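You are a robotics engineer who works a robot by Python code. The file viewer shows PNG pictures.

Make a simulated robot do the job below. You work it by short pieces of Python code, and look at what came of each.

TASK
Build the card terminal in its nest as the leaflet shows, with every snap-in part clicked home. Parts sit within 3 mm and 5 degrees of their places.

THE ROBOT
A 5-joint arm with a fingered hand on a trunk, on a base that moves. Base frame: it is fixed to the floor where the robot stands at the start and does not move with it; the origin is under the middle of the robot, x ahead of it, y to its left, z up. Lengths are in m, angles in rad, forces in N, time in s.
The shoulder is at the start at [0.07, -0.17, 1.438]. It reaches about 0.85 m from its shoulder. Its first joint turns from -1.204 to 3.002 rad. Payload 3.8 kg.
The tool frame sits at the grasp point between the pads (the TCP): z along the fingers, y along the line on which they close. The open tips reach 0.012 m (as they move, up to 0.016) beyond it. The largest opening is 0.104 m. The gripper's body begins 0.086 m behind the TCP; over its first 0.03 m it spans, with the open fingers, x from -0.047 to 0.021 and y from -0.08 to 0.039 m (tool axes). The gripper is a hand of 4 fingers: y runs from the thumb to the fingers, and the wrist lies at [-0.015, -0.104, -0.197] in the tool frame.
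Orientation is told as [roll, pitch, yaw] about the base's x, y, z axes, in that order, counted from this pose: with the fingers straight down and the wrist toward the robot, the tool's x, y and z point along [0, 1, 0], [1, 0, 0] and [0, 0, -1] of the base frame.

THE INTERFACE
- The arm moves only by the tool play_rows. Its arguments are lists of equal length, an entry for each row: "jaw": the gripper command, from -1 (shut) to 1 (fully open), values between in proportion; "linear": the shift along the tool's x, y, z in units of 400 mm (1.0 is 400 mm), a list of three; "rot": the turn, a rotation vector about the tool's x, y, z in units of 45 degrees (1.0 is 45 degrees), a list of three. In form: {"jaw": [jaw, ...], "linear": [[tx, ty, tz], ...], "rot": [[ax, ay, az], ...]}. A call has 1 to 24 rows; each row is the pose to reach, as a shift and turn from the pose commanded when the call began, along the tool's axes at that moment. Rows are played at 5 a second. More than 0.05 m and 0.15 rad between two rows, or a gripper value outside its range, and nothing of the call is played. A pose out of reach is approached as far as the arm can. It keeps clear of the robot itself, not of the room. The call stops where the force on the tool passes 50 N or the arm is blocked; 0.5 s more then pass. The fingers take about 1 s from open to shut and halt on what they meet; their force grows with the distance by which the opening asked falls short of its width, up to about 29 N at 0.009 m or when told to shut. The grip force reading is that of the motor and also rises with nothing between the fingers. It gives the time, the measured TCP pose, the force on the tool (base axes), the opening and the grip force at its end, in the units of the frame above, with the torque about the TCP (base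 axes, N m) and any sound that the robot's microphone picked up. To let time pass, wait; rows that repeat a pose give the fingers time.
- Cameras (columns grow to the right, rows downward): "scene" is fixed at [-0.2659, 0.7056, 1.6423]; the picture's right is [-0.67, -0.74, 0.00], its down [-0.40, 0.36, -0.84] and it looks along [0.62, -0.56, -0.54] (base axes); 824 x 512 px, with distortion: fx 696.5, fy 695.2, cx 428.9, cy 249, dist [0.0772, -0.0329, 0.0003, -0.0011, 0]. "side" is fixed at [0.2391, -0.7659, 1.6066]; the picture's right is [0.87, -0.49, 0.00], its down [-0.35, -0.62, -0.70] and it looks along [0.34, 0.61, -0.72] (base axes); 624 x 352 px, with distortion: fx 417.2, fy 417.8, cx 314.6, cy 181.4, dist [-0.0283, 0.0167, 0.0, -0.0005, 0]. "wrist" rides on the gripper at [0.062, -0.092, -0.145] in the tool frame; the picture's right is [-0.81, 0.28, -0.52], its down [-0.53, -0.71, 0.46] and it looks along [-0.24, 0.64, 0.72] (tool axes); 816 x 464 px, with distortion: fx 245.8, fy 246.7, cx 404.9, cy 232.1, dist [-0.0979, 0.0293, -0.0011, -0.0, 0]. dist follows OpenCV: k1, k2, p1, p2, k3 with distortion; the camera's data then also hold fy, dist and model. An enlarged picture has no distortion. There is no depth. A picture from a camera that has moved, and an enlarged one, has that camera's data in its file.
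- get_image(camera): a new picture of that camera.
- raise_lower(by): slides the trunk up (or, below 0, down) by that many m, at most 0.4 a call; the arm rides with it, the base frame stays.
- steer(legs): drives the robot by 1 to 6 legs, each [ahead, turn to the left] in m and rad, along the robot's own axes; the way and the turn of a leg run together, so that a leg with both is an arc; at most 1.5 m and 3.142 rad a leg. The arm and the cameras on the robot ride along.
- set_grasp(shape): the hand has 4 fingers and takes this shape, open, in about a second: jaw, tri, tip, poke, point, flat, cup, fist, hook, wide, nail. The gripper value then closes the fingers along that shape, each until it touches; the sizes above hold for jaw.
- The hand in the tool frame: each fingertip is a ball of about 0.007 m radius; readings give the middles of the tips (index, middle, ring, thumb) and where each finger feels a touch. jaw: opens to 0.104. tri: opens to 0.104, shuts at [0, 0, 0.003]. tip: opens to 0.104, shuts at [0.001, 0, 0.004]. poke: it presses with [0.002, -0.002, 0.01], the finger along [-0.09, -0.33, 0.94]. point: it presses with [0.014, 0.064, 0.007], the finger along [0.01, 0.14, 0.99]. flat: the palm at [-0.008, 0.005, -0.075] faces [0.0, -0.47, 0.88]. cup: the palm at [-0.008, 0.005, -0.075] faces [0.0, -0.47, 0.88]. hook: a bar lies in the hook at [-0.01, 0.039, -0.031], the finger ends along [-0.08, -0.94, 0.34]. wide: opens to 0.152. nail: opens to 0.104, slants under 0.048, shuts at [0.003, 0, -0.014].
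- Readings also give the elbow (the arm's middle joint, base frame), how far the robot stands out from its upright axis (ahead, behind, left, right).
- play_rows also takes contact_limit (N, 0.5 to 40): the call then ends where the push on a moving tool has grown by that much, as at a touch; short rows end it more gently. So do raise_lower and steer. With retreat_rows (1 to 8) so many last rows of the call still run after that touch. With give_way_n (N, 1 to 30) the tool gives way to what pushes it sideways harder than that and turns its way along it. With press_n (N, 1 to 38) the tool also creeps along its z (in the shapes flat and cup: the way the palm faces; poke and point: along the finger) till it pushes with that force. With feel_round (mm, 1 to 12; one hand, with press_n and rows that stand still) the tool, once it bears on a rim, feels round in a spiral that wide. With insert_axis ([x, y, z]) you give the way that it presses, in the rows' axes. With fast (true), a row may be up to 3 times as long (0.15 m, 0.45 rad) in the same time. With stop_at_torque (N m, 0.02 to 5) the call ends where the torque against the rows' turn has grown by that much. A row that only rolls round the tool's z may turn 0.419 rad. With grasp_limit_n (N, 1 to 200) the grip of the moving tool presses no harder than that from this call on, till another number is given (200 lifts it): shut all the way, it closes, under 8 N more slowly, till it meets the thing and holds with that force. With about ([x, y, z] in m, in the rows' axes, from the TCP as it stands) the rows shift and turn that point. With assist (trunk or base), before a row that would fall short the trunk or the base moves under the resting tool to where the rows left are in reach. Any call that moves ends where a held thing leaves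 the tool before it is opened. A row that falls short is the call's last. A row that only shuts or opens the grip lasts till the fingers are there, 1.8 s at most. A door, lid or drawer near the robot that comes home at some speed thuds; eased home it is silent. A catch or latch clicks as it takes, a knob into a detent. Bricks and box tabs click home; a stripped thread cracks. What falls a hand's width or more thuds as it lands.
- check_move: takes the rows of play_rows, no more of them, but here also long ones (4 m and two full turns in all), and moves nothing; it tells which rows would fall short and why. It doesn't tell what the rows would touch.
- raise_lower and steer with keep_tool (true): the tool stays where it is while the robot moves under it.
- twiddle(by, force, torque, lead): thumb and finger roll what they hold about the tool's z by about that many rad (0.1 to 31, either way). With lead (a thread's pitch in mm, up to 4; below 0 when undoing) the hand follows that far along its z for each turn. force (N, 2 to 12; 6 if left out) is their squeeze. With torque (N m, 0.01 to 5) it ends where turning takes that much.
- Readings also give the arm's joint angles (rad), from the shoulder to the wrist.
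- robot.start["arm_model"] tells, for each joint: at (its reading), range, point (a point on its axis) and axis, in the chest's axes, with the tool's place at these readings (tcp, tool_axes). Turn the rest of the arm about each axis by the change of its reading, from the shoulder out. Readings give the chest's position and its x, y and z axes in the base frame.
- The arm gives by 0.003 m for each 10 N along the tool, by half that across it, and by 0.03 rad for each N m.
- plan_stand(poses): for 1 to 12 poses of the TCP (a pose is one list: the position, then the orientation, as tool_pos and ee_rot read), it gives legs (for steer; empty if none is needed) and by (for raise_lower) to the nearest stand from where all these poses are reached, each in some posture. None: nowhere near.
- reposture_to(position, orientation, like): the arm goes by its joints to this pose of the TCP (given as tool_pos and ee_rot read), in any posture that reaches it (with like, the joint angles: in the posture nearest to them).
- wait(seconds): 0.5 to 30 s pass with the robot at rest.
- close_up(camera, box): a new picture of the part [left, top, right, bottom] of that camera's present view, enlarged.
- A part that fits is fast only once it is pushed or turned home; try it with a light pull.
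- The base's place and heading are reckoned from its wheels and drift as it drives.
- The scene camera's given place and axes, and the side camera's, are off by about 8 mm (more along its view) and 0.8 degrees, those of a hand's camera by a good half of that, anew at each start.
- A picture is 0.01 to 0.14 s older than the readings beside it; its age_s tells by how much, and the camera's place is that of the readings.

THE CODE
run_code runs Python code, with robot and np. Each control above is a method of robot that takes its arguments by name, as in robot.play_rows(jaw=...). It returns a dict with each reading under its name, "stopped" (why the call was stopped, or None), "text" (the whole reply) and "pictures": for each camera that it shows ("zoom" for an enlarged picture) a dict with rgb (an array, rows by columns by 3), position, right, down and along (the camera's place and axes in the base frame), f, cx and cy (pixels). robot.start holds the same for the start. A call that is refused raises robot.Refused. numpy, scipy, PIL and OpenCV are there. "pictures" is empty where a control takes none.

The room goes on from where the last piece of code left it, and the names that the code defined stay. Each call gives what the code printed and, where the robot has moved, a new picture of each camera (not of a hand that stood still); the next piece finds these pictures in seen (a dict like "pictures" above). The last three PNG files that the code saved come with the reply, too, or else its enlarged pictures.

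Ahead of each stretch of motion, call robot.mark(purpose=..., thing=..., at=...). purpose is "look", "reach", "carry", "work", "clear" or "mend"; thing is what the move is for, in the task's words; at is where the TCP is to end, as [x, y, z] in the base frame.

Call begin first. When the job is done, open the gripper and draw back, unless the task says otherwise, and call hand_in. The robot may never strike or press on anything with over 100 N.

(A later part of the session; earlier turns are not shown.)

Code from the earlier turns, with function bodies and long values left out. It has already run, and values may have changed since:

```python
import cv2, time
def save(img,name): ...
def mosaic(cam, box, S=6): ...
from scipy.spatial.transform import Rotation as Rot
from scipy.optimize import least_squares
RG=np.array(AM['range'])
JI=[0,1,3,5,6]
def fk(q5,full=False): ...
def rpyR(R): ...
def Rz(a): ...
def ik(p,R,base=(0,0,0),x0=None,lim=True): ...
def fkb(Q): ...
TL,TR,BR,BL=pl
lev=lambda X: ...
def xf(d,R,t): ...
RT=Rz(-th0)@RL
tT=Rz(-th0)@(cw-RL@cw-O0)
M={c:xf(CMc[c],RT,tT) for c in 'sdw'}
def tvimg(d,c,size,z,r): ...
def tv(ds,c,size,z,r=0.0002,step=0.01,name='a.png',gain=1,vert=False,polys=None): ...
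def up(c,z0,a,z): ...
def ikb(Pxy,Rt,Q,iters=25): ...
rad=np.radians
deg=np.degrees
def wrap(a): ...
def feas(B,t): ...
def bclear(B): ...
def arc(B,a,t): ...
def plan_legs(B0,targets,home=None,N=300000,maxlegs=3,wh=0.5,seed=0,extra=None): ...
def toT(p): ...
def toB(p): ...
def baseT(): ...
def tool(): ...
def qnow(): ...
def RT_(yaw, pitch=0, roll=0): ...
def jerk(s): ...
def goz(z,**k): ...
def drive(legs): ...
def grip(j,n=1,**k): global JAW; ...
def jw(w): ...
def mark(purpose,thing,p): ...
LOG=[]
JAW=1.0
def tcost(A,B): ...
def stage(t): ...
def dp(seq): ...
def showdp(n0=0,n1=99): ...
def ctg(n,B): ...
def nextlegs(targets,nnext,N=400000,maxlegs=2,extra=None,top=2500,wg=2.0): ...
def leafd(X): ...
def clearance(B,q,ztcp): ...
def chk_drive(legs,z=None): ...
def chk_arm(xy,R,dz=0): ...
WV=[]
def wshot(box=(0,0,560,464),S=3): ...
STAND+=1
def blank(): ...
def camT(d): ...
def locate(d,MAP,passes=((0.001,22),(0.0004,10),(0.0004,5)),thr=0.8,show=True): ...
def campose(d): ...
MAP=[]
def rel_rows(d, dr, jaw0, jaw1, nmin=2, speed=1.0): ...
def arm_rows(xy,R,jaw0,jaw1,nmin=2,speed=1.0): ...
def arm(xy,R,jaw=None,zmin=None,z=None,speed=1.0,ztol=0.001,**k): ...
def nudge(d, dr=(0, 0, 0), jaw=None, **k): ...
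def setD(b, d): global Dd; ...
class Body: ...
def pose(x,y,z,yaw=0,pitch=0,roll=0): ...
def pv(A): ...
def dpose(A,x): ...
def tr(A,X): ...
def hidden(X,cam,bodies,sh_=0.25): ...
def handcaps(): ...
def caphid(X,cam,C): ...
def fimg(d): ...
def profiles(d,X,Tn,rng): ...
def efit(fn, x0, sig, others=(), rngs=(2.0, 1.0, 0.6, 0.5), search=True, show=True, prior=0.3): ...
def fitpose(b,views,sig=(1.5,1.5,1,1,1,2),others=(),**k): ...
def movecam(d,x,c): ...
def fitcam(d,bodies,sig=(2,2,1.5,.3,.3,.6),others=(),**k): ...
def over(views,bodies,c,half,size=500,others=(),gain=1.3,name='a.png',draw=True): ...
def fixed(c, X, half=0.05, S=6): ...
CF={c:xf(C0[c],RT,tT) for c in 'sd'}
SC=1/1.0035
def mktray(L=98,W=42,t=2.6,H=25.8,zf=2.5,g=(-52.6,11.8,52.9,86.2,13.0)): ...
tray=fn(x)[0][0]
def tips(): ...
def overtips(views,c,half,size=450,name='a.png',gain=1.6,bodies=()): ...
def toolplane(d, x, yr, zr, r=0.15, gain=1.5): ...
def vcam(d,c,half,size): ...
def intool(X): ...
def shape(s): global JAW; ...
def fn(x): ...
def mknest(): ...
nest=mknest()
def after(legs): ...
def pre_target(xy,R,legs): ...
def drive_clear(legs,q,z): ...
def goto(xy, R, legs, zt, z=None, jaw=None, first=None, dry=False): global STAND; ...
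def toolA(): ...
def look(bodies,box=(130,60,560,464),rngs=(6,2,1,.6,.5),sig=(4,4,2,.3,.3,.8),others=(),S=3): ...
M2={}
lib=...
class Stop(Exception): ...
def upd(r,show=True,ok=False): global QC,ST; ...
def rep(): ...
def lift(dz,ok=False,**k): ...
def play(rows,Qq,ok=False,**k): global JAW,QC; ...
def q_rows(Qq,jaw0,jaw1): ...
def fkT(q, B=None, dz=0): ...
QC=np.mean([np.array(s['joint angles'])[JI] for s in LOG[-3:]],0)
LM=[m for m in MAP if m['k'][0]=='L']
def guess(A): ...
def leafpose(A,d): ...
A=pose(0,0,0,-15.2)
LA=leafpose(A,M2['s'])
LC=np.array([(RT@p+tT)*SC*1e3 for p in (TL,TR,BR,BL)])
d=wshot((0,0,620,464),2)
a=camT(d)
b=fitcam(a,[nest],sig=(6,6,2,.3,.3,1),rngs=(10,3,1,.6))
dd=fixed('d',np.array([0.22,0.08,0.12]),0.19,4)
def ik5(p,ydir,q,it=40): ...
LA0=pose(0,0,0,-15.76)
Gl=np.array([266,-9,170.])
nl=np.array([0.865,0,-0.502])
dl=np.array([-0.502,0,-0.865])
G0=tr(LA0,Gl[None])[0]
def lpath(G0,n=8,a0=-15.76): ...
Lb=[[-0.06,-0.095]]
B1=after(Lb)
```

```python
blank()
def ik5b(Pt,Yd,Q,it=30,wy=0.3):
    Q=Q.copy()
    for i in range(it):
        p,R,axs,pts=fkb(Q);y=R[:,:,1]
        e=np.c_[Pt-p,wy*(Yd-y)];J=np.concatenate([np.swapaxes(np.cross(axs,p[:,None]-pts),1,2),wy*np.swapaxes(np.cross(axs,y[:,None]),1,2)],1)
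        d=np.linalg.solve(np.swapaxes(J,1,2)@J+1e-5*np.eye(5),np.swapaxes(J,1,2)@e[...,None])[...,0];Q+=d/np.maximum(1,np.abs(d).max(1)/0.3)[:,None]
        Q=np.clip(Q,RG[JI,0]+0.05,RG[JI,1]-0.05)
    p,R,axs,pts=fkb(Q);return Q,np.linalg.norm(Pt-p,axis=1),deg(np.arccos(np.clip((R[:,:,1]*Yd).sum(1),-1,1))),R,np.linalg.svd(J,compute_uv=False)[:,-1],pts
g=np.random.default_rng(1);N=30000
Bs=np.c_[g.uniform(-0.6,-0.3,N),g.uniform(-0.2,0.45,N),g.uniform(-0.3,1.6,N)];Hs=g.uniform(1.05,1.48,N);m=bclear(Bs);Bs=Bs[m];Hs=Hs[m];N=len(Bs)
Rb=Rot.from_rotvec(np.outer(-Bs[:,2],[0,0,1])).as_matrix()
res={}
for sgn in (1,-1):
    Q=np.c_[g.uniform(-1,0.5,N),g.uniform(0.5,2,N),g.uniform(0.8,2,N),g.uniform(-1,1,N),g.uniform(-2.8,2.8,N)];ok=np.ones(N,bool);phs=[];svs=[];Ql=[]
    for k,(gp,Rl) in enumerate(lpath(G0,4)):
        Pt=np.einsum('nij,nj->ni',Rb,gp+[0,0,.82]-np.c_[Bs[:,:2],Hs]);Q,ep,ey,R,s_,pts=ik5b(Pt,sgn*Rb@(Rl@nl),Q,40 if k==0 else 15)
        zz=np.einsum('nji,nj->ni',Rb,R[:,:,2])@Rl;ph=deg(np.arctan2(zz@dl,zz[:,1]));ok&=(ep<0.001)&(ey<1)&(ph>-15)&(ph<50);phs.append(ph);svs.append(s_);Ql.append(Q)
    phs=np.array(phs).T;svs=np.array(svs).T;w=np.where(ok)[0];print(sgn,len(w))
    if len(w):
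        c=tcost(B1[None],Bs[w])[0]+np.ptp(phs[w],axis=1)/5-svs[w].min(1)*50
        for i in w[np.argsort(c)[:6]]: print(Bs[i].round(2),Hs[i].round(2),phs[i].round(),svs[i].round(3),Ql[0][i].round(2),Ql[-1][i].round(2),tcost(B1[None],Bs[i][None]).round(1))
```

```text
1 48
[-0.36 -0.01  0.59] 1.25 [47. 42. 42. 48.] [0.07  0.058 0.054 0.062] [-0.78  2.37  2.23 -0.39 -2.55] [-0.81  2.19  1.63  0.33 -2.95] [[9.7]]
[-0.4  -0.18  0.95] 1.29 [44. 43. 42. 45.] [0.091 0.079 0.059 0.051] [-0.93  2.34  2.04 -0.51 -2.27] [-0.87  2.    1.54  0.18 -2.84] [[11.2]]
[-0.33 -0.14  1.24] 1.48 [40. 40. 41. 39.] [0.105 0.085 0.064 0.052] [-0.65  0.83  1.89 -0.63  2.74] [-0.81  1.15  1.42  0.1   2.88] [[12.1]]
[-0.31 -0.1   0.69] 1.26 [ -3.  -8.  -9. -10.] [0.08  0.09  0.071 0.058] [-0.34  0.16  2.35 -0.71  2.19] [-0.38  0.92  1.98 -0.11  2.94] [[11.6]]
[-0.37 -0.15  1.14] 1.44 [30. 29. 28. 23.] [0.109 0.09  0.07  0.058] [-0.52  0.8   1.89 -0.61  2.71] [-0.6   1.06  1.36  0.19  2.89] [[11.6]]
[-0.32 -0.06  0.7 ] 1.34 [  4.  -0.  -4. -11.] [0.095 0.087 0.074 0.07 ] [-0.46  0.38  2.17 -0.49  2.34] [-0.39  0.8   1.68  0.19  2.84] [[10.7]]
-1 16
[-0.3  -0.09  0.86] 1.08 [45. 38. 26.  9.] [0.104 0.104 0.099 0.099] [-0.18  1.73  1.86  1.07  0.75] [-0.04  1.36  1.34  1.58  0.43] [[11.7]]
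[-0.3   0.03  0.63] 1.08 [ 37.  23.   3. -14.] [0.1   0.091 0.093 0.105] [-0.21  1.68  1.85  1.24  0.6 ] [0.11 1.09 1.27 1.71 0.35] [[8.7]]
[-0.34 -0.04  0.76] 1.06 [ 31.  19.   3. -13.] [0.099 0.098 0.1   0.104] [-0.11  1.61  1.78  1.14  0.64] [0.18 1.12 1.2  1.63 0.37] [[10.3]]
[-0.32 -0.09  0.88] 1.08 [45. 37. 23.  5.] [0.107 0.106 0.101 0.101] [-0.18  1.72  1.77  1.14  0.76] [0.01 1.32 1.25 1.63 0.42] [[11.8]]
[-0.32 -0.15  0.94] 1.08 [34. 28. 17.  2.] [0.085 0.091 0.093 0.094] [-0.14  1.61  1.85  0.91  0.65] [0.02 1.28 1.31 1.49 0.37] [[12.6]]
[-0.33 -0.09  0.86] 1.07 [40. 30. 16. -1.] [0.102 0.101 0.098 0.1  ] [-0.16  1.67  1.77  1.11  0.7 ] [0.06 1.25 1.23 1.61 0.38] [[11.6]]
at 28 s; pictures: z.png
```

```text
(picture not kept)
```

```python
blank()
lib=r'''
def _sph():
    C=[((0,-3,2),(2,-28,-48),9.5),((2,-28,-48),(0,-35,-105),15),((8,4,4),(8,26,-38),9),((-10,4,4),(-10,26,-38),9),((8,26,-38),(8,25,-85),11),((-10,26,-38),(-10,25,-85),11),((-27,20,-55),(-27,25,-85),12),
       ((-12,12,-95),(-14,-50,-140),34),((-14,-50,-140),(-15,-104,-197),45),((62,-92,-145),(0,-75,-160),17)]
    return np.array([list(np.array(a)+(np.array(b)-np.array(a))*t)+[r] for a,b,r in C for t in np.linspace(0,1,5)])
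SPH=_sph()
def boardd(X,A):
    Xl=tr(np.linalg.inv(A),X)-[167,-24,2];s=Xl@[0.502,0,0.865];n=Xl@[0.865,0,-0.502]
    return np.sqrt(np.maximum(0,np.maximum(-s,s-306))**2+np.maximum(0,np.maximum(-Xl[:,1],Xl[:,1]-424))**2+np.maximum(0,np.abs(n-2)-2)**2)
def hclear(p,R,A,el=None):
    X=p*1e3+SPH[:,:3]@R.T;r=SPH[:,3]
    if el is not None: X=np.r_[X,[X[44]*(1-a)+el*1e3*a for a in(.25,.5,.75,1)]];r=np.r_[r,45,50,55,60]
    return boardd(X,A)-r,376-X[:,0]-r
def fkW(q,B,h):
    p,R,axs,pts=fk(q,True);Rb=Rz(B[2]);o=np.array([B[0],B[1],h]);return Rb@p+o,Rb@R,Rb@pts[2]+o
def hnow():
    return tool()[0][2]-fk(QC)[0][2]
'''
open('lib8.py','w').write(lib);exec(lib)
print('now',[c.min().round(1) for c in hclear(*tool(),LA)])
def Apath(s,gl):
    A=pose(0,0,0,-15.76*(1-s));g=tr(LA0,gl[None])[0]*(1-s)+gl*s;A[:3,3]=g-A[:3,:3]@gl;return A,g
def solveq(g,A,B,h,q,wq=1.0):
    def res(x):
        p,R,el=fkW(x,B,h);c1,c2=hclear(p,R,A,el);tip=p+R@[0,0.002,0.004]
        return np.r_[(tip*1e3-g)*3,np.maximum(0,18-c1),np.maximum(0,14-c2),R[:2,2]*20,(x-q)*10*wq]
    f=least_squares(res,q,bounds=(RG[JI,0]+0.06,RG[JI,1]-0.06),max_nfev=40);p,R,el=fkW(f.x,B,h);c1,c2=hclear(p,R,A,el)
    return f.x,np.linalg.norm(f.fun[:3])/3,c1.min(),c2.min(),deg(np.arccos(-R[2,2])),deg(rpyR(R)[2])
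gl=np.array([167+160,-24+20,11.])
for B in [np.array([-0.36,0.14,rad(30)]),np.array([-0.37,0.10,rad(42)]),np.array([-0.40,0.10,rad(50)])]:
    print(B,feas(B,(0.305,-0.302,0))[0],tcost(B1[None],B[None]))
    for h in (0.26,0.32,0.38,0.44):
        q=np.array([-0.9,2,1.6,0.5,1.2]);o=[]
        for s in (0,.33,.66,1):
            A,g=Apath(s,gl);r=solveq(g,A,B,h,q,0.1 if s==0 else 1);q=r[0];o.append(np.round(r[1:]).astype(int).tolist())
        print('  ',h,o,q.round(2))
```

```text
now [np.float64(-29.2), np.float64(124.9)]
[-0.36    0.14    0.5236] [ True] [[5.0207]]
   0.26 [[0, 50, 55, 0, 110], [0, 38, 42, 2, 103], [0, 24, 33, 5, 92], [0, 16, 13, 11, 62]] [-0.66  1.95  1.44  0.51  1.54]
   0.32 [[0, 36, 100, 0, 81], [0, 23, 72, 2, 74], [0, 17, 29, 5, 46], [2, 13, 12, 26, 0]] [-0.75  1.87  1.66 -0.12  2.52]
   0.38 [[0, 17, 82, 26, 164], [0, 16, 76, 40, 176], [0, 15, 48, 53, -167], [1, 14, 33, 59, -84]] [-1.09  2.13  1.5   0.14 -1.81]
   0.44 [[29, 12, 146, 51, 177], [33, 12, 116, 55, -176], [39, 10, 86, 59, -164], [49, 9, 56, 62, -141]] [-1.09  2.09  1.63  0.03 -1.2 ]
[-0.37   0.1    0.733] [ True] [[6.5833]]
   0.26 [[0, 67, 13, 15, 117], [0, 64, 13, 17, 106], [0, 60, 13, 19, 95], [0, 42, 12, 24, 95]] [-0.59  1.68  1.09  1.1   1.06]
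   0.32 [[0, 44, 14, 4, 131], [0, 48, 14, 4, 118], [0, 40, 14, 5, 103], [0, 26, 13, 11, 89]] [-0.8   1.82  1.19  0.83  1.12]
   0.38 [[0, 45, 77, 0, 98], [0, 32, 64, 2, 90], [0, 18, 41, 4, 76], [0, 17, 14, 14, 50]] [-0.69  1.56  1.41  0.28  1.47]
   0.44 [[0, 20, 121, 15, 33], [0, 18, 88, 17, 32], [0, 17, 56, 20, 29], [0, 17, 24, 26, 25]] [-0.46  1.13  1.41  0.04  1.4 ]
[-0.4     0.1     0.8727] [False] [[6.5763]]
   0.26 [[0, 79, 12, 25, 112], [0, 72, 12, 26, 103], [0, 65, 12, 25, 93], [0, 43, 12, 29, 97]] [-0.55  1.55  0.76  1.34  1.  ]
   0.32 [[0, 56, 14, 10, 122], [0, 56, 13, 10, 111], [0, 52, 13, 9, 98], [0, 37, 12, 15, 92]] [-0.76  1.65  0.91  1.07  1.05]
   0.38 [[0, 37, 39, 0, 120], [0, 32, 31, 4, 112], [0, 22, 30, 7, 98], [0, 17, 14, 9, 72]] [-0.81  1.6   1.08  0.67  1.27]
   0.44 [[0, 33, 103, 0, 76], [0, 18, 73, 3, 66], [0, 17, 42, 9, 49], [0, 17, 15, 18, 35]] [-0.61  1.29  1.19  0.27  1.52]
at 28 s; pictures: z.png
```

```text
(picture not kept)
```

```python
blank()
Bt=baseT()
for f in (0,.1,.25,.5,.75,1):
    B=arc(Bt[None],-0.06*f,-0.11*f)[0];p,R=fkT(QC,B);print(f,(p*1e3).round(),tr(np.linalg.inv(LA0),p[None]*1e3)[0].round(),hclear(p,R,LA0)[0].min().round(1))
mark('mend','leaflet',p)
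upd(robot.steer(legs=[[-0.06,-0.11]],contact_limit=6));STAND+=1;print(baseT())
d=fixed('s',np.array([0.17,0.25,0.12]),0.2,4);LA=leafpose(LA,d);print(pv(LA),tr(LA,LC).round(0))
blank()
```

```text
0 [200.  87.  72.] [295.  15.  72.] -31.4
0.1 [197.  74.  72.] [296.   2.  72.] -18.1
0.25 [192.  54.  72.] [297. -18.  72.] -7.4
0.5 [184.  22.  72.] [297. -52.  72.] 10.9
0.75 [174. -10.  72.] [297. -85.  72.] 33.7
1 [164. -42.  72.] [ 296. -119.   72.] 63.0
t=29.6 tcp [163.7 -43.2  74.4] rpy [ 0.52 -0.4  51.75] F [-0.2, -0.5, -0.7] w 0.0001 gf 12.0  
[-0.5543  0.0262  0.9392]
located: n 177 inl 177 med px 0.12 sd [0.39 0.41 0.11 0.32 0.31 0.17]
[-90.47 153.84  -0.13 -16.18  -0.04   0.03] [[325. 445. 265.]
 [210.  44. 266.]
 [ 65.  84.   6.]
 [181. 489.  12.]]
at 30 s; pictures: scene, wrist, side, z.png
```

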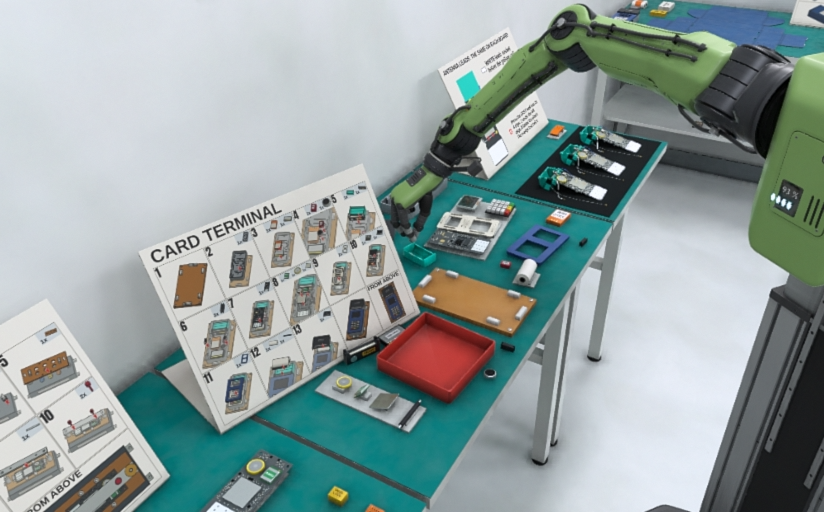

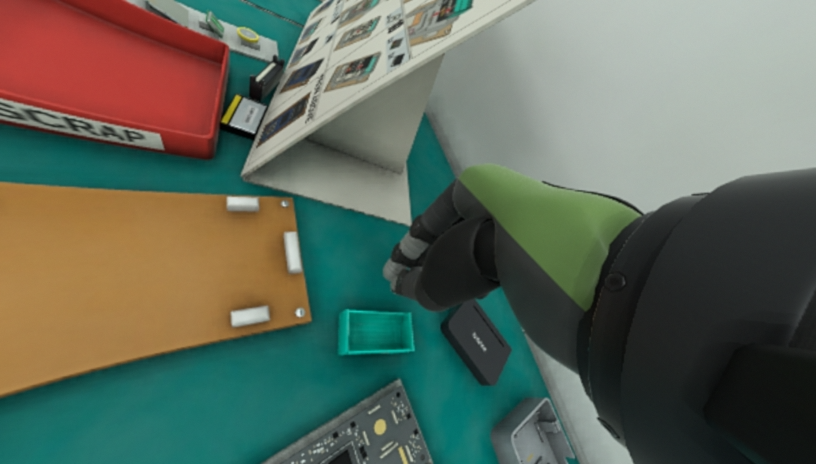

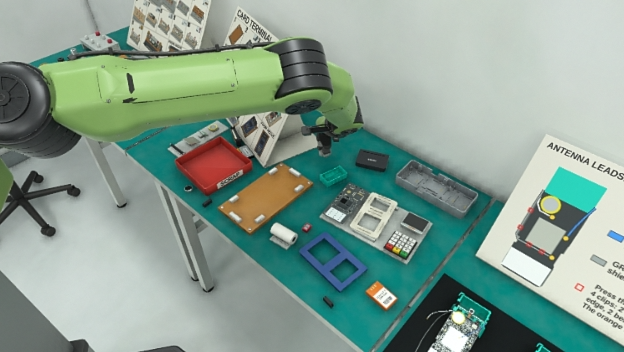

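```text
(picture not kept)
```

```python
blank()
LA0=LA.copy();ya0=pv(LA0)[3]
def Apath(s,gl):
    A=pose(0,0,0,ya0*(1-s));g=tr(LA0,gl[None])[0]*(1-s)+gl*s;A[:3,3]=g-A[:3,:3]@gl;return A,g
tray.pose=pose(304,-303,-0.25,-89.3)
vs=[M2['d'],M2['s']];fitpose(tray,vs[:1],sig=(4,4,.05,.05,.05,1.5),rngs=(8,2,1,.6))
b=look([nest],(0,60,420,464),S=2)
B0=baseT();gl=np.array([167+155,-24+22,11.]);cands=[]
for a in (0.18,0.21,0.24,0.27):
    for t in (-0.2,-0.35,-0.5,-0.65):
        B=arc(B0[None],a,t)[0]
        if not bclear(B[None])[0] or not feas(B,(0.305,-0.302,0))[0][0]: continue
        for h in (0.28,0.32,0.36,0.40):
            q=np.array([-0.9,2,1.6,0.5,1.2]);o=[]
            for s in (0,.33,.66,1):
                A,g=Apath(s,gl);r=solveq(g,A,B,h,q,0.1 if s==0 else 1);q=r[0];o.append(r[1:])
            o=np.array(o);cands.append((o[:,3].max(),a,t,h,B.round(3),o.round().astype(int).tolist()))
cands.sort(key=lambda c:c[0])
for c in cands[:6]: print(c)
```

```text
fit [((664, 663), 'inl 636', '0.06')] sd [0.1  0.05 0.09 0.06 0.05 0.07]
tray [ 306.51 -305.89   -0.23  -88.67    0.06    0.01]
fit [((231, 142), 'inl 93', '0.10')] sd [0.57 0.41 0.75 0.4  0.49 0.1 ]
cam moved [-0.04 -3.33  0.84  0.    0.01  0.04]
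tcp moved by [-0.04 -3.33  0.84] turn [0.   0.01 0.04]
(np.float64(24.22704270481548), 0.24, -0.5, 0.36, array([-0.371,  0.173,  0.44 ]), [[4, 8, 115, 19, -4], [5, 7, 89, 24, -14], [8, 4, 53, 23, -12], [13, -5, 16, 20, -11]])
(np.float64(27.67101216298198), 0.24, -0.5, 0.28, array([-0.371,  0.173,  0.44 ]), [[0, 30, 109, 0, 79], [0, 18, 76, 1, 68], [0, 16, 34, 10, 35], [1, 13, 15, 28, -2]])
(np.float64(28.493475788056497), 0.24, -0.5, 0.32, array([-0.371,  0.173,  0.44 ]), [[0, 18, 106, 2, 54], [1, 16, 69, 11, 27], [3, 12, 51, 25, -5], [6, 5, 22, 28, -14]])
(np.float64(49.979086021506966), 0.24, -0.65, 0.32, array([-0.362,  0.158,  0.29 ]), [[1, 19, 130, 48, -45], [0, 17, 94, 47, -45], [0, 17, 65, 48, -53], [4, 9, 38, 50, -63]])
(np.float64(53.29992819344517), 0.24, -0.65, 0.36, array([-0.362,  0.158,  0.29 ]), [[18, 45, 140, 52, -66], [15, 30, 113, 51, -65], [15, 17, 80, 50, -65], [20, 4, 48, 53, -74]])
(np.float64(57.238081275162855), 0.24, -0.65, 0.28, array([-0.362,  0.158,  0.29 ]), [[0, 29, 124, 57, -158], [0, 18, 96, 57, -158], [0, 17, 51, 57, -135], [0, 17, 17, 55, -85]])
at 30 s; pictures: z.png
```

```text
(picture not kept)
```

```python
blank()
def legs_to(Bg,B0=None):
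    B0=baseT() if B0 is None else B0;d=Rz(-B0[2])@np.r_[Bg[:2]-B0[:2],0];dt=Bg[2]-B0[2];best=None
    for t1 in np.linspace(-2,2,401):
        t2=dt-t1;a1=t1/2;a2=t1+t2/2;det=np.sin(a2-a1)
        if abs(det)<1e-3: continue
        L=[[(d[0]*np.sin(a2)-d[1]*np.cos(a2))/det/np.sinc(t1/2/np.pi),t1],[(-d[0]*np.sin(a1)+d[1]*np.cos(a1))/det/np.sinc(t2/2/np.pi),t2]]
        c=3+sum(np.hypot(a/.15,t/.5) for a,t in L);B=B0[None];ok=True
        for a,t in L:
            ok&=all(bclear(arc(B,a*f,t*f))[0] for f in(.25,.5,.75,1));B=arc(B,a,t)
        if ok and(best is None or c<best[0]):best=(c,np.round(L,4).tolist())
    b=np.arctan2(d[1],d[0]);Ld=np.hypot(d[0],d[1])
    for bb,s in((b,1),(wrap(b+np.pi),-1)):
        c=4.5+abs(bb)/.5+Ld/.15+abs(dt-bb)/.5
        if best is None or c<best[0]:best=(c,np.round([[0,bb],[s*Ld,0],[0,dt-bb]],4).tolist())
    return best
for Bg in [np.array([-0.365,0.09,rad(42)]),np.array([-0.37,0.12,rad(38)]),np.array([-0.365,0.14,rad(34)])]:
    print(Bg,feas(Bg,(0.3065,-0.306,1.3))[0],legs_to(Bg))
    for h in (0.28,0.31,0.34,0.37):
        q=np.array([-0.9,2,1.6,0.5,1.2]);o=[]
        for s in (0,.33,.66,1):
            A,g=Apath(s,gl);r=solveq(g,A,Bg,h,q,0.1 if s==0 else 1);q=r[0];o.append(r[1:])
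        print('   ',h,np.round(o).astype(int).tolist())
# the wall: far edge of the bench top
tv([M['d']],(0.37,-0.15),(0.06,0.3),0,0.0003,0.01,'a.png')
```

```text
[-0.365  0.09   0.733] [ True] (np.float64(7.044053257674278), [[0.0239, -1.01], [0.1832, 0.8032]])
    0.28 [[0, 57, 14, 11, 124], [0, 56, 13, 13, 111], [0, 53, 13, 15, 98], [0, 38, 13, 20, 94]]
    0.31 [[0, 46, 14, 5, 133], [0, 47, 14, 6, 118], [0, 44, 13, 8, 103], [0, 30, 13, 12, 93]]
    0.34 [[0, 36, 27, 1, 132], [0, 29, 14, 2, 124], [0, 29, 14, 5, 109], [0, 17, 14, 5, 82]]
    0.37 [[0, 45, 66, 0, 108], [0, 33, 52, 2, 100], [0, 18, 41, 5, 89], [0, 17, 14, 10, 58]]
[-0.37    0.12    0.6632] [ True] (np.float64(5.78345624099563), [[0.0395, -0.68], [0.1713, 0.4033]])
    0.28 [[0, 39, 14, 6, 132], [0, 46, 14, 5, 119], [0, 39, 14, 6, 105], [0, 23, 13, 10, 92]]
    0.31 [[0, 34, 24, 2, 132], [0, 27, 14, 2, 124], [0, 28, 14, 5, 110], [0, 17, 14, 5, 78]]
    0.34 [[0, 45, 55, 0, 114], [0, 34, 43, 3, 107], [0, 18, 35, 6, 96], [0, 17, 15, 11, 57]]
code45:29: RuntimeWarning: invalid value encountered in arccos
  return f.x,np.linalg.norm(f.fun[:3])/3,c1.min(),c2.min(),deg(np.arccos(-R[2,2])),deg(rpyR(R)[2])
code48:23: RuntimeWarning: invalid value encountered in cast
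  print('   ',h,np.round(o).astype(int).tolist())
    0.37 [[0, 37, 94, -9223372036854775808, 92], [0, 24, 76, 3, 84], [0, 17, 44, 6, 58], [0, 17, 22, 20, 36]]
[-0.365   0.14    0.5934] [ True] (np.float64(5.247108505417479), [[0.0646, -0.52], [0.16, 0.1735]])
    0.28 [[0, 35, 24, 3, 131], [0, 28, 14, 2, 123], [0, 28, 14, 5, 109], [0, 16, 14, 5, 77]]
    0.31 [[0, 39, 47, 1, 119], [0, 34, 35, 3, 112], [0, 19, 26, 6, 102], [0, 16, 14, 10, 58]]
    0.34 [[0, 41, 82, 0, 99], [0, 27, 70, 3, 91], [0, 17, 41, 1, 66], [0, 17, 21, 19, 35]]
    0.37 [[0, 28, 110, 0, 76], [0, 17, 73, 1, 60], [1, 15, 39, 15, 22], [5, 10, 20, 30, -11]]
at 30 s; pictures: z.png, a.png
```

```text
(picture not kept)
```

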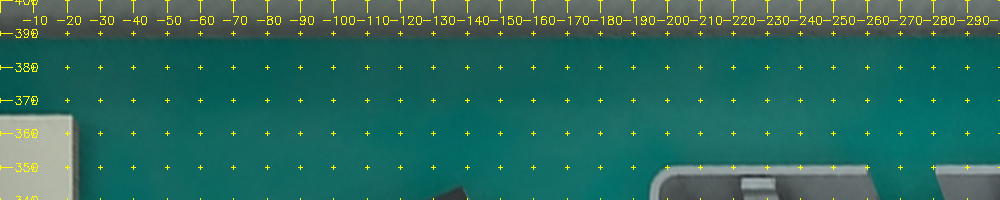

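```python
blank()
def hclear(p,R,A,el=None):
    X=p*1e3+SPH[:,:3]@R.T;r=SPH[:,3]
    if el is not None: X=np.r_[X,[X[44]*(1-a)+el*1e3*a for a in(.25,.5,.75,1)]];r=np.r_[r,45,50,55,60]
    return boardd(X,A)-r,387-X[:,0]-r
LEAF=LA0.copy()
def leafd(X):
    d=[boardd(X*1e3,LEAF)/1e3]
    for u0,v0,v1 in[(0.18,-0.9,-0.455),(0.16,0.5,1.0)]:
        a=np.maximum(0,-((X[:,0]-u0)*0.88-X[:,2]*0.475));b=np.maximum(0,np.maximum(v0-X[:,1],X[:,1]-v1));c=np.maximum(0,X[:,2]-0.275)
        d.append(np.sqrt(np.maximum(a,c)**2+b**2))
    d.append(0.388-X[:,0])
    return np.min(d,0)
L=[[0.0395,-0.68],[0.1713,0.4033]]
mark('mend','leaflet',[0.215,-0.03,0.06])
goto([0.215,-0.035],RT_(100),L,0.072,dry=True)
```

```text
clear arm-first -0.009 drive-first 0.007 pre 0.000 z end 0.093 rows 12 q [-1.03  1.88  1.35  0.82  0.95] via [0.05 0.03]
at 30 s; pictures: z.png
```

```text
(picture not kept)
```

```python
blank()
goto([0.215,-0.11],RT_(80),L,0.072,dry=True)
goto([0.215,-0.11],RT_(80),L,0.072,first='arm')
shape('poke')
b=look([nest],(0,60,460,464),S=2,sig=(6,6,2,.3,.3,1),rngs=(10,3,1,.6));print(baseT(),hnow())
vs=[fixed('s',tool()[0]+[0,0,0.03],0.06),fixed('d',tool()[0]+[0,0,0.03],0.06),b]
overtips(vs,tool()[0]*1e3+[0,0,25],55,420)
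```

```text
clear arm-first 0.025 drive-first 0.007 pre 0.014 z end 0.072 rows 8 q [-1.02  1.66  1.26  0.73  1.04] via [ 0.07 -0.04]
clear arm-first 0.025 drive-first 0.007 pre 0.014 z end 0.072 rows 8 q [-1.02  1.66  1.26  0.73  1.04] via [ 0.07 -0.04]
base [-0.3742  0.1138] 37.4 None
t=36.9 tcp [ 214.6 -114.6   69.6] rpy [-0.06  0.17 79.92] F [0.6, 0.4, 0.0] w 0.0001 gf 11.8  
t=38.5 tcp [ 215.4 -117.2   71.7] rpy [-0.23  0.23 80.09] F [-0.3, 0.3, 0.7] w 0.0001 gf 0.1  
[[0.0026, 0.0056, 0.0054], [-0.0092, -0.004, -0.0414], [-0.0247, -0.0066, -0.0506], [0.0109, 0.001, -0.0389]]
fit [((307, 253), 'inl 197', '0.13')] sd [0.29 0.39 0.78 0.12 0.14 0.09]
cam moved [ 0.93 -5.68  0.54  0.18  0.08 -0.08]
tcp moved by [ 0.93 -5.68  0.54] turn [ 0.18  0.08 -0.08]
[-0.3731  0.1089  0.6534] 0.4957818346876155
at 39 s; pictures: scene, wrist, side, z.png, a.png
```

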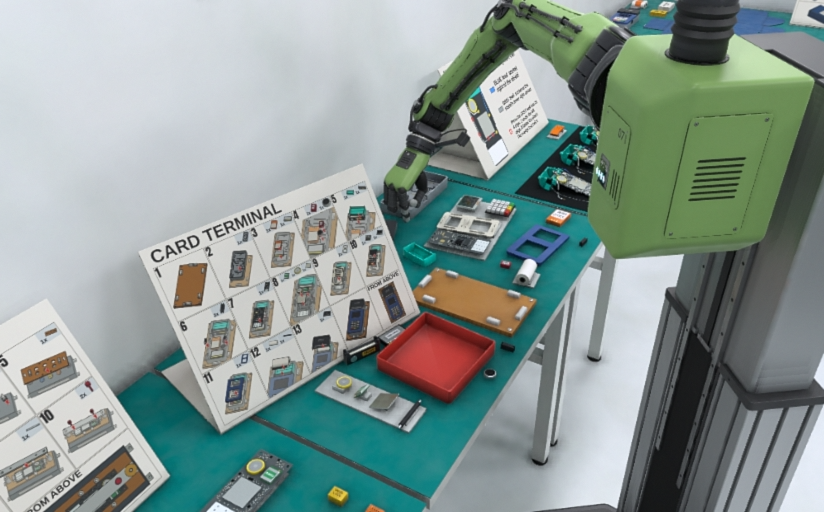

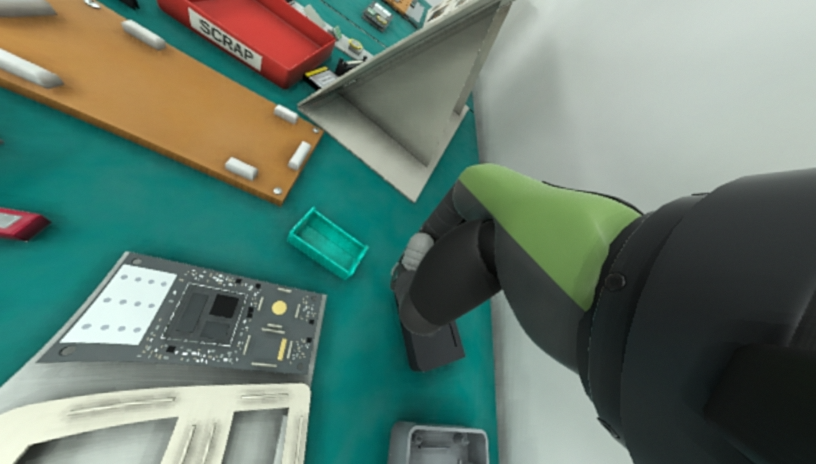

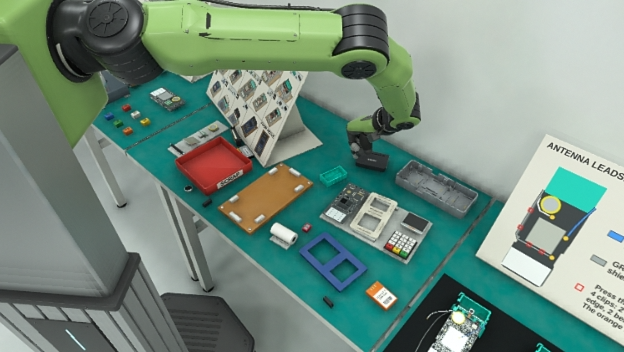

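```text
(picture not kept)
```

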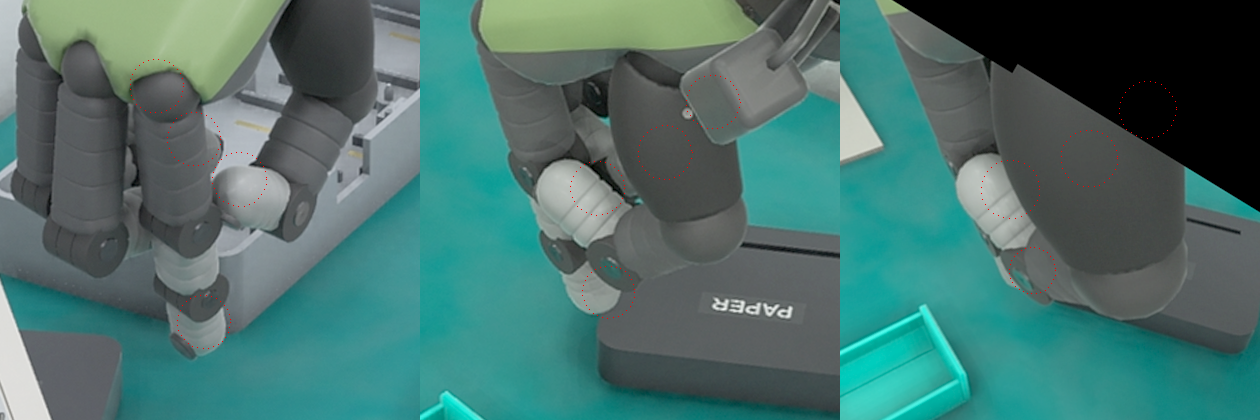

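```python
blank()
TIP=np.array([0.0026,0.0045,0.0054])
def solveq(g,A,B,h,q,wq=1.0):
    def res(x):
        p,R,el=fkW(x,B,h);c1,c2=hclear(p,R,A,el);tip=p+R@TIP
        return np.r_[(tip*1e3-g)*10,np.maximum(0,15-c1),np.maximum(0,14-c2),R[:2,2]*25,(x-q)*10*wq]
    f=least_squares(res,q,bounds=(RG[JI,0]+0.06,RG[JI,1]-0.06),max_nfev=60);p,R,el=fkW(f.x,B,h);c1,c2=hclear(p,R,A,el)
    return f.x,np.linalg.norm(f.fun[:3])/10,c1.min(),c2.min(),deg(np.arccos(min(1,-R[2,2]))),deg(rpyR(R)[2])
Bm=baseT();p,R,el=fkW(QC,Bm,hnow());Bm[:2]+=(tool()[0]-p)[:2];print(tool()[0]-p)
gl=np.array([167+165,-24+25,11.]);h=0.35
q=np.array([-0.9,2,1.6,0.5,1.2]);QD=[]
for s in np.linspace(0,1,9):
    A,g=Apath(s,gl);r=solveq(g,A,Bm,h,q,0.1 if s==0 else 4);q=r[0];QD.append(q);print(g.round(),np.round(r[1:],1),q.round(2))
for dz in (0,.02,.05,.1,.146):
    p,R,el=fkW(QD[0],Bm,h+dz);print(dz,hclear(p,R,LA0,el)[0].min().round())
for s in np.linspace(0,1,6):
    p,R,el=fkW(QC+(QD[0]-QC)*s,Bm,hnow());print((p*1e3).round(),[c.min().round() for c in hclear(p,R,LA0,el)])
```

```text
[0.0037 0.0006 0.    ]
[229.  62.  11.] [ 0.  46.4 94.6  0.  90.6] [-0.87  2.03  1.58  0.56  1.28]
[242.  55.  11.] [ 0.  41.  88.1  1.4 89. ] [-0.87  2.02  1.55  0.55  1.28]
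[254.  47.  11.] [ 0.  35.2 80.3  2.8 87.1] [-0.88  2.01  1.52  0.54  1.29]
[267.  39.  11.] [ 0.  28.4 72.6  4.3 85.1] [-0.88  2.01  1.5   0.52  1.3 ]
[280.  32.  11.] [ 0.  21.  65.1  5.9 82.9] [-0.88  2.01  1.48  0.5   1.31]
[293.  24.  11.] [ 0.  13.6 54.7  7.1 79.2] [-0.88  2.    1.46  0.46  1.35]
[306.  16.  11.] [ 0.1 10.2 38.6  4.9 66.5] [-0.86  1.95  1.47  0.36  1.5 ]
[319.   9.  11.] [ 0.2  9.3 22.4  4.1 49.7] [-0.82  1.88  1.49  0.23  1.72]
[332.   1.  11.] [ 0.3  7.6 12.  11.2 30.7] [-0.77  1.79  1.53  0.07  1.95]
0 46.0
0.02 37.0
0.05 22.0
0.1 1.0
0.146 -13.0
[ 216. -123.   72.] [np.float64(140.0), np.float64(121.0)]
[228. -83.  90.] [np.float64(102.0), np.float64(107.0)]
[235. -44. 108.] [np.float64(66.0), np.float64(98.0)]
[238.  -8. 126.] [np.float64(33.0), np.float64(94.0)]
[236.  26. 144.] [np.float64(8.0), np.float64(93.0)]
[231.  58. 162.] [np.float64(-13.0), np.float64(95.0)]
at 39 s; pictures: z.png
```

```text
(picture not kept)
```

```python
blank()
def qmove(q1,n=None,jaw=None,**k):
    jaw=JAW if jaw is None else jaw
    for n in range(n or 2,25):
        s=jerk(np.arange(0,n+1)/n);Qq=QC+np.outer(s,q1-QC);PR=[fk(q) for q in Qq]
        if all(np.linalg.norm(a[0]-b[0])<0.046 and np.linalg.norm(cv2.Rodrigues(a[1].T@b[1])[0])<0.145 for a,b in zip(PR,PR[1:])):break
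    r=play(q_rows(Qq,JAW,jaw),Qq,**k);rep();return r
mark('mend','leaflet',[0.229,0.062,0.016])
qmove((QC+QD[0])/2);lift(-0.075);qmove(QD[0])
tipz=lambda:(tips()[0][2])
lift((15-tipz())/1e3);print(tips()[0])
r=lift(-0.012,ok=True,contact_limit=6);print(tips()[0],ST['fingertips'][0],ST.get('touch'))
upd(robot.wait(seconds=0.5));print(ST['text'][:200])
```

```text
t=39.8 tcp [236.  -25.6 115.9] rpy [ 0.11 -0.4  85.51] F [0.3, -0.3, -0.5] w 0.0001 gf 0.0  
t=41.3 tcp [235.3 -23.7  42.8] rpy [-0.29 -0.57 85.62] F [-0.1, -0.6, 0.7] w 0.0001 gf 0.0  
t=42.5 tcp [229.4  58.3  85.5] rpy [-0.17  0.11 90.89] F [-0.3, -0.6, -0.3] w 0.0001 gf 0.0  
t=43.8 tcp [230.4  60.   18.5] rpy [-0.17  0.23 90.89] F [-1.0, 0.2, -0.1] w 0.0001 gf 0.1  
[227.9861  59.4396  15.2762]
t=45.0 tcp [229.8  58.9  12.1] rpy [-0.17  0.11 90.95] F [0.9, 0.7, 0.7] w 0.0001 gf 0.0 the force on the tool changed by as much as was asked; the commanded pose is now the measured one 
[227.3845  58.3865   8.8752] [0.0024, -0.0005, 0.0032] [[0.0043, 0.0042, 0.0109], None, None, None]
t=45.5 tcp [229.6  59.1  11.6] rpy [-0.17  0.11 90.95] F [1.2, 0.3, 1.0] w 0.0001 gf 0.0  {'mean force': [-0.12, -0.32, -0.03]}
time: 45.5
tool_pos: [0.6832, 0.0704, 0.8323]
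ee_rot: [-0.003, 0.002, 1.94]
ft_force: [1.2, 0.3, 1.0]
mean force: [-0.12, -0.32, -0.03]
moment: [0.03, -0.01, -0.02]
gripper_width: 0.0001
grip_force: 0
at 46 s; pictures: scene, wrist, side, z.png
```

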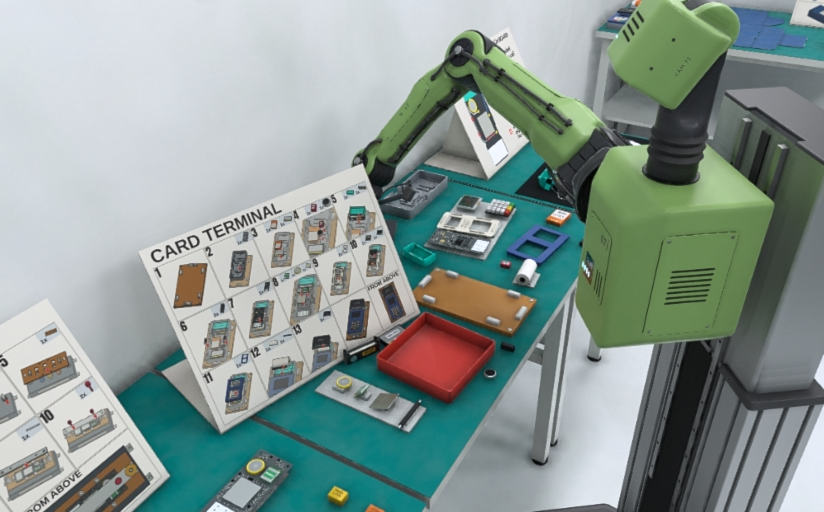

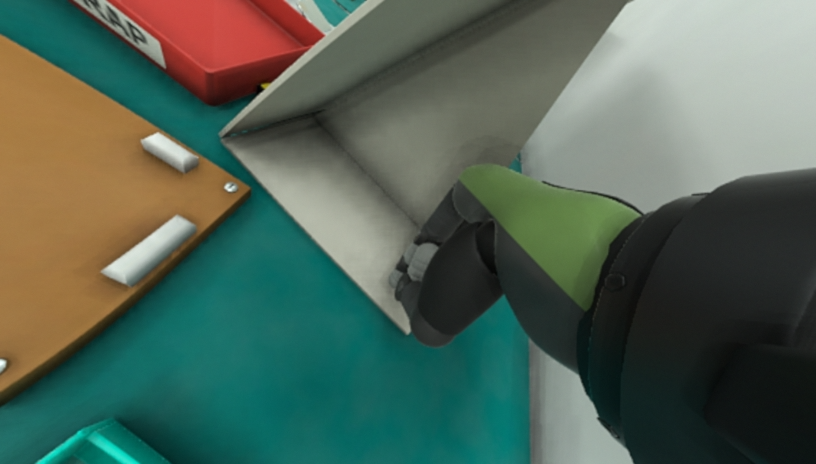

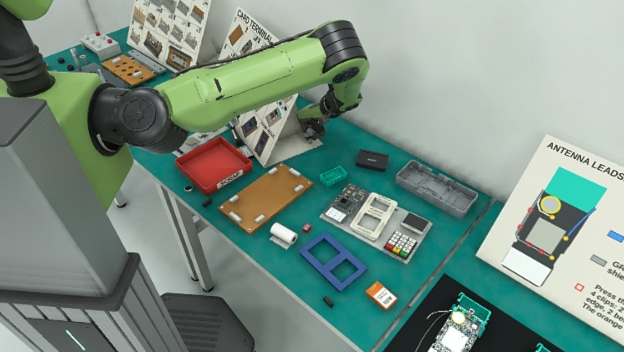

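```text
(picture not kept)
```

```python
blank()
QC=QD[0].copy()
lift(-0.003);print(ST['fingertips'][0],ST.get('touch'))
if ST['ft_force'][2]<8:
    lift(-0.003);print(ST['fingertips'][0],ST.get('touch'))
```

```text
t=46.2 tcp [230.7  57.9  12.7] rpy [-0.29  0.11 90.95] F [-0.9, 0.5, 8.2] w 0.0001 gf 0.0  
[0.0029, -0.0012, 0.002] [[0.0048, 0.0019, 0.0102], None, None, None]
at 46 s; pictures: scene, wrist, side, z.png
```

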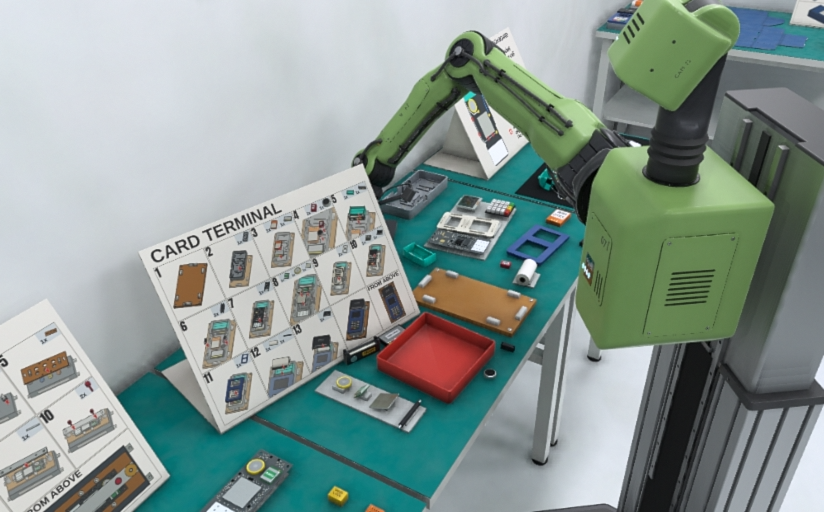

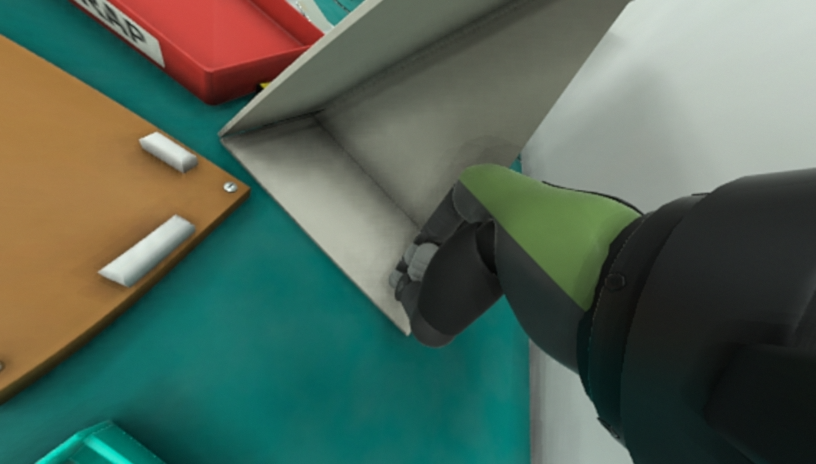

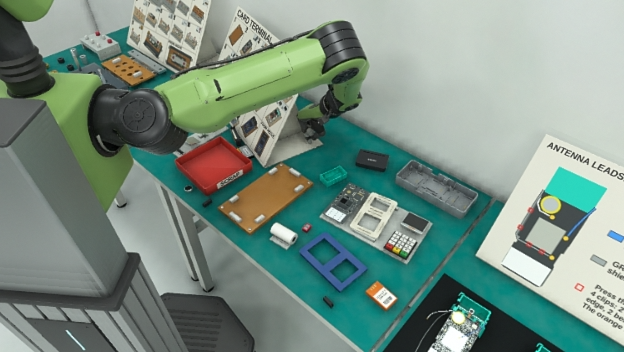

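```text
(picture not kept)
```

```python
blank()
def dragto(i0,i1,sub=2):
    s=np.linspace(i0,i1,(i1-i0)*sub+1);Qd=np.array(QD);Qq=np.array([np.interp(s,np.arange(len(Qd)),Qd[:,k]) for k in range(5)]).T
    play(q_rows(Qq,JAW,JAW),Qq);rep();print(ST['fingertips'][0],tips()[0])
lift(-0.0015);dragto(0,2,3)
d=fixed('s',np.array([0.17,0.25,0.12]),0.17,3)
for s in (0.25,0):
    try: LA=leafpose(Apath(s,gl)[0],d);print(pv(LA),tr(LA,LC).round(0)[2:],tr(LA,gl[None]));break
    except Exception as e: print(e)
blank()
```

```text
t=47.0 tcp [231.2  60.8  13.6] rpy [-0.29  0.11 90.95] F [-1.0, -0.3, 10.7] w 0.0001 gf 0.2  
dq [ 0.0048  0.0029 -0.0085  0.0238  0.0001]
t=48.7 tcp [254.8  47.   14.6] rpy [-2.35  0.46 87.8 ] F [-4.4, 1.4, 14.3] w 0.0001 gf 0.0  
[0.0019, 0.0059, 0.004] [253.2624  52.891   10.4598]
located: n 171 inl 171 med px 0.11 sd [0.53 0.55 0.15 0.43 0.42 0.24]
[-89.84 153.13  -0.23 -16.14  -0.02   0.02] [[ 66.  83.   6.]
 [181. 488.  11.]] [[229.3411  61.7836  10.8975]]
at 49 s; pictures: scene, wrist, side, z.png
```

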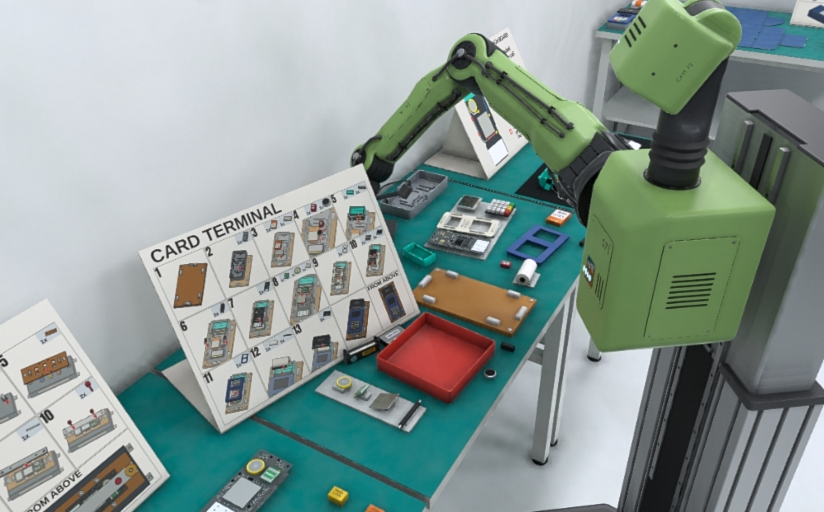

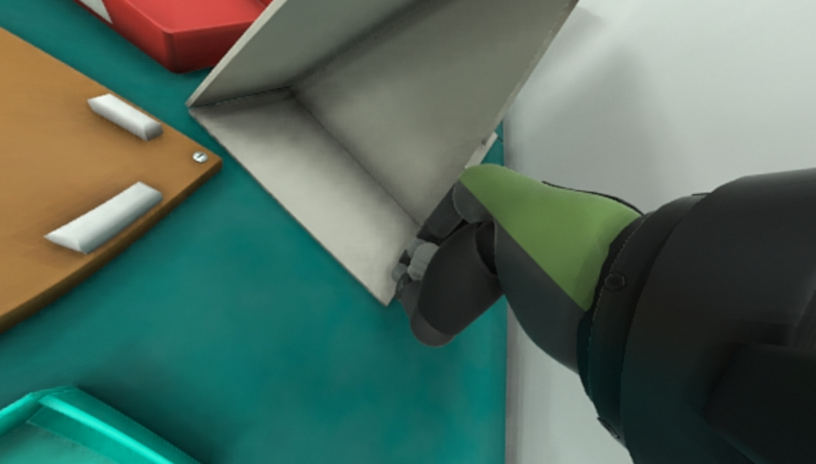

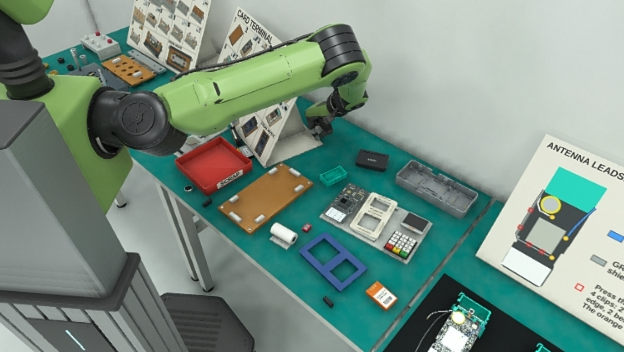

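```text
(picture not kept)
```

```python
blank()
lift(0.03)
LA0=LA.copy();LEAF=LA.copy();ya0=pv(LA0)[3];B0=baseT()
g=np.random.default_rng(2);N=12000
a_=g.normal(0,0.1,N);t_=g.normal(0,0.4,N);a_[:3000]=0;t_[:3000]=0
Bs=arc(np.tile(B0,(N,1)),a_,t_);Hs=g.uniform(0.25,0.66,N);m=bclear(Bs);Bs=Bs[m];Hs=Hs[m];a_=a_[m];t_=t_[m];N=len(Bs)
Rb=Rot.from_rotvec(np.outer(-Bs[:,2],[0,0,1])).as_matrix();SOL={}
bp=lambda s,v:np.array([167,-24+v,2])+s*np.array([0.502,0,0.865])+2*nl
for name,glc,pr in [('corner',bp(290,16),(10,100)),('top',bp(292,100),(65,115)),('edge',bp(200,15),(-15,50))]:
  for sgn in (1,-1):
    Q=np.c_[g.uniform(-1,0.5,N),g.uniform(0.5,2.3,N),g.uniform(0.8,2,N),g.uniform(-1,1,N),g.uniform(-2.8,2.8,N)];ok=np.ones(N,bool);phs=[];svs=[];Ql=[]
    for k,s in enumerate((0,.5,1)):
        A,gp=Apath(s,glc);Rl=Rz(rad(ya0*(1-s)))
        Pt=np.einsum('nij,nj->ni',Rb,gp/1e3-np.c_[Bs[:,:2],Hs]);Q,ep,ey,R,s_,pts=ik5b(Pt,sgn*Rb@(Rl@nl),Q,30 if k==0 else 12)
        zz=np.einsum('nji,nj->ni',Rb,R[:,:,2])@Rl;ph=deg(np.arctan2(zz@dl,zz[:,1]));ok&=(ep<0.001)&(ey<1)&(ph>pr[0])&(ph<pr[1]);phs.append(ph);svs.append(s_);Ql.append(Q)
    phs=np.array(phs).T;svs=np.array(svs).T;w=np.where(ok)[0];print(name,sgn,len(w))
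    if len(w):
        c=np.hypot(a_/.15,t_/.5)[w]+np.ptp(phs[w],axis=1)/10-svs[w].min(1)*50
        for i in w[np.argsort(c)[:3]]: print('  ',round(a_[i],2),round(t_[i],2),Hs[i].round(2),phs[i].round(),svs[i].round(3),Ql[0][i].round(2),Ql[-1][i].round(2))
```

```text
t=49.8 tcp [254.3  43.2  37.1] rpy [-2.58  0.86 87.23] F [0.2, 1.4, -0.2] w 0.0001 gf 0.1  
corner 1 7
   0.01 -0.34 0.65 [ 95.  99. 100.] [0.125 0.103 0.062] [ 0.56  0.15  1.45 -1.94  0.46] [ 0.9   0.24  0.78 -1.58  0.03]
   0.05 -0.54 0.63 [85. 90. 93.] [0.132 0.112 0.074] [ 0.52 -0.02  1.58 -1.96  0.45] [ 0.89  0.07  0.89 -1.66  0.03]
   0.05 -0.54 0.65 [85. 90. 93.] [0.132 0.111 0.073] [ 0.49 -0.02  1.57 -1.92  0.45] [ 0.87  0.07  0.88 -1.63  0.03]
corner -1 0
top 1 40
   0.07 -0.46 0.63 [81. 87. 91.] [0.126 0.119 0.098] [ 0.51 -0.06  1.62 -1.95  0.59] [ 0.78  0.05  1.13 -1.8   0.15]
   -0.03 0.01 0.65 [107. 108. 108.] [0.104 0.088 0.06 ] [ 0.68  0.34  1.17 -1.93  0.55] [ 0.88  0.45  0.74 -1.61  0.14]
   -0.03 -0.01 0.65 [105. 106. 107.] [0.104 0.087 0.059] [ 0.68  0.32  1.17 -1.92  0.56] [ 0.89  0.43  0.73 -1.6   0.14]
top -1 0
edge 1 0
edge -1 0
at 50 s; pictures: scene, wrist, side, z.png
```

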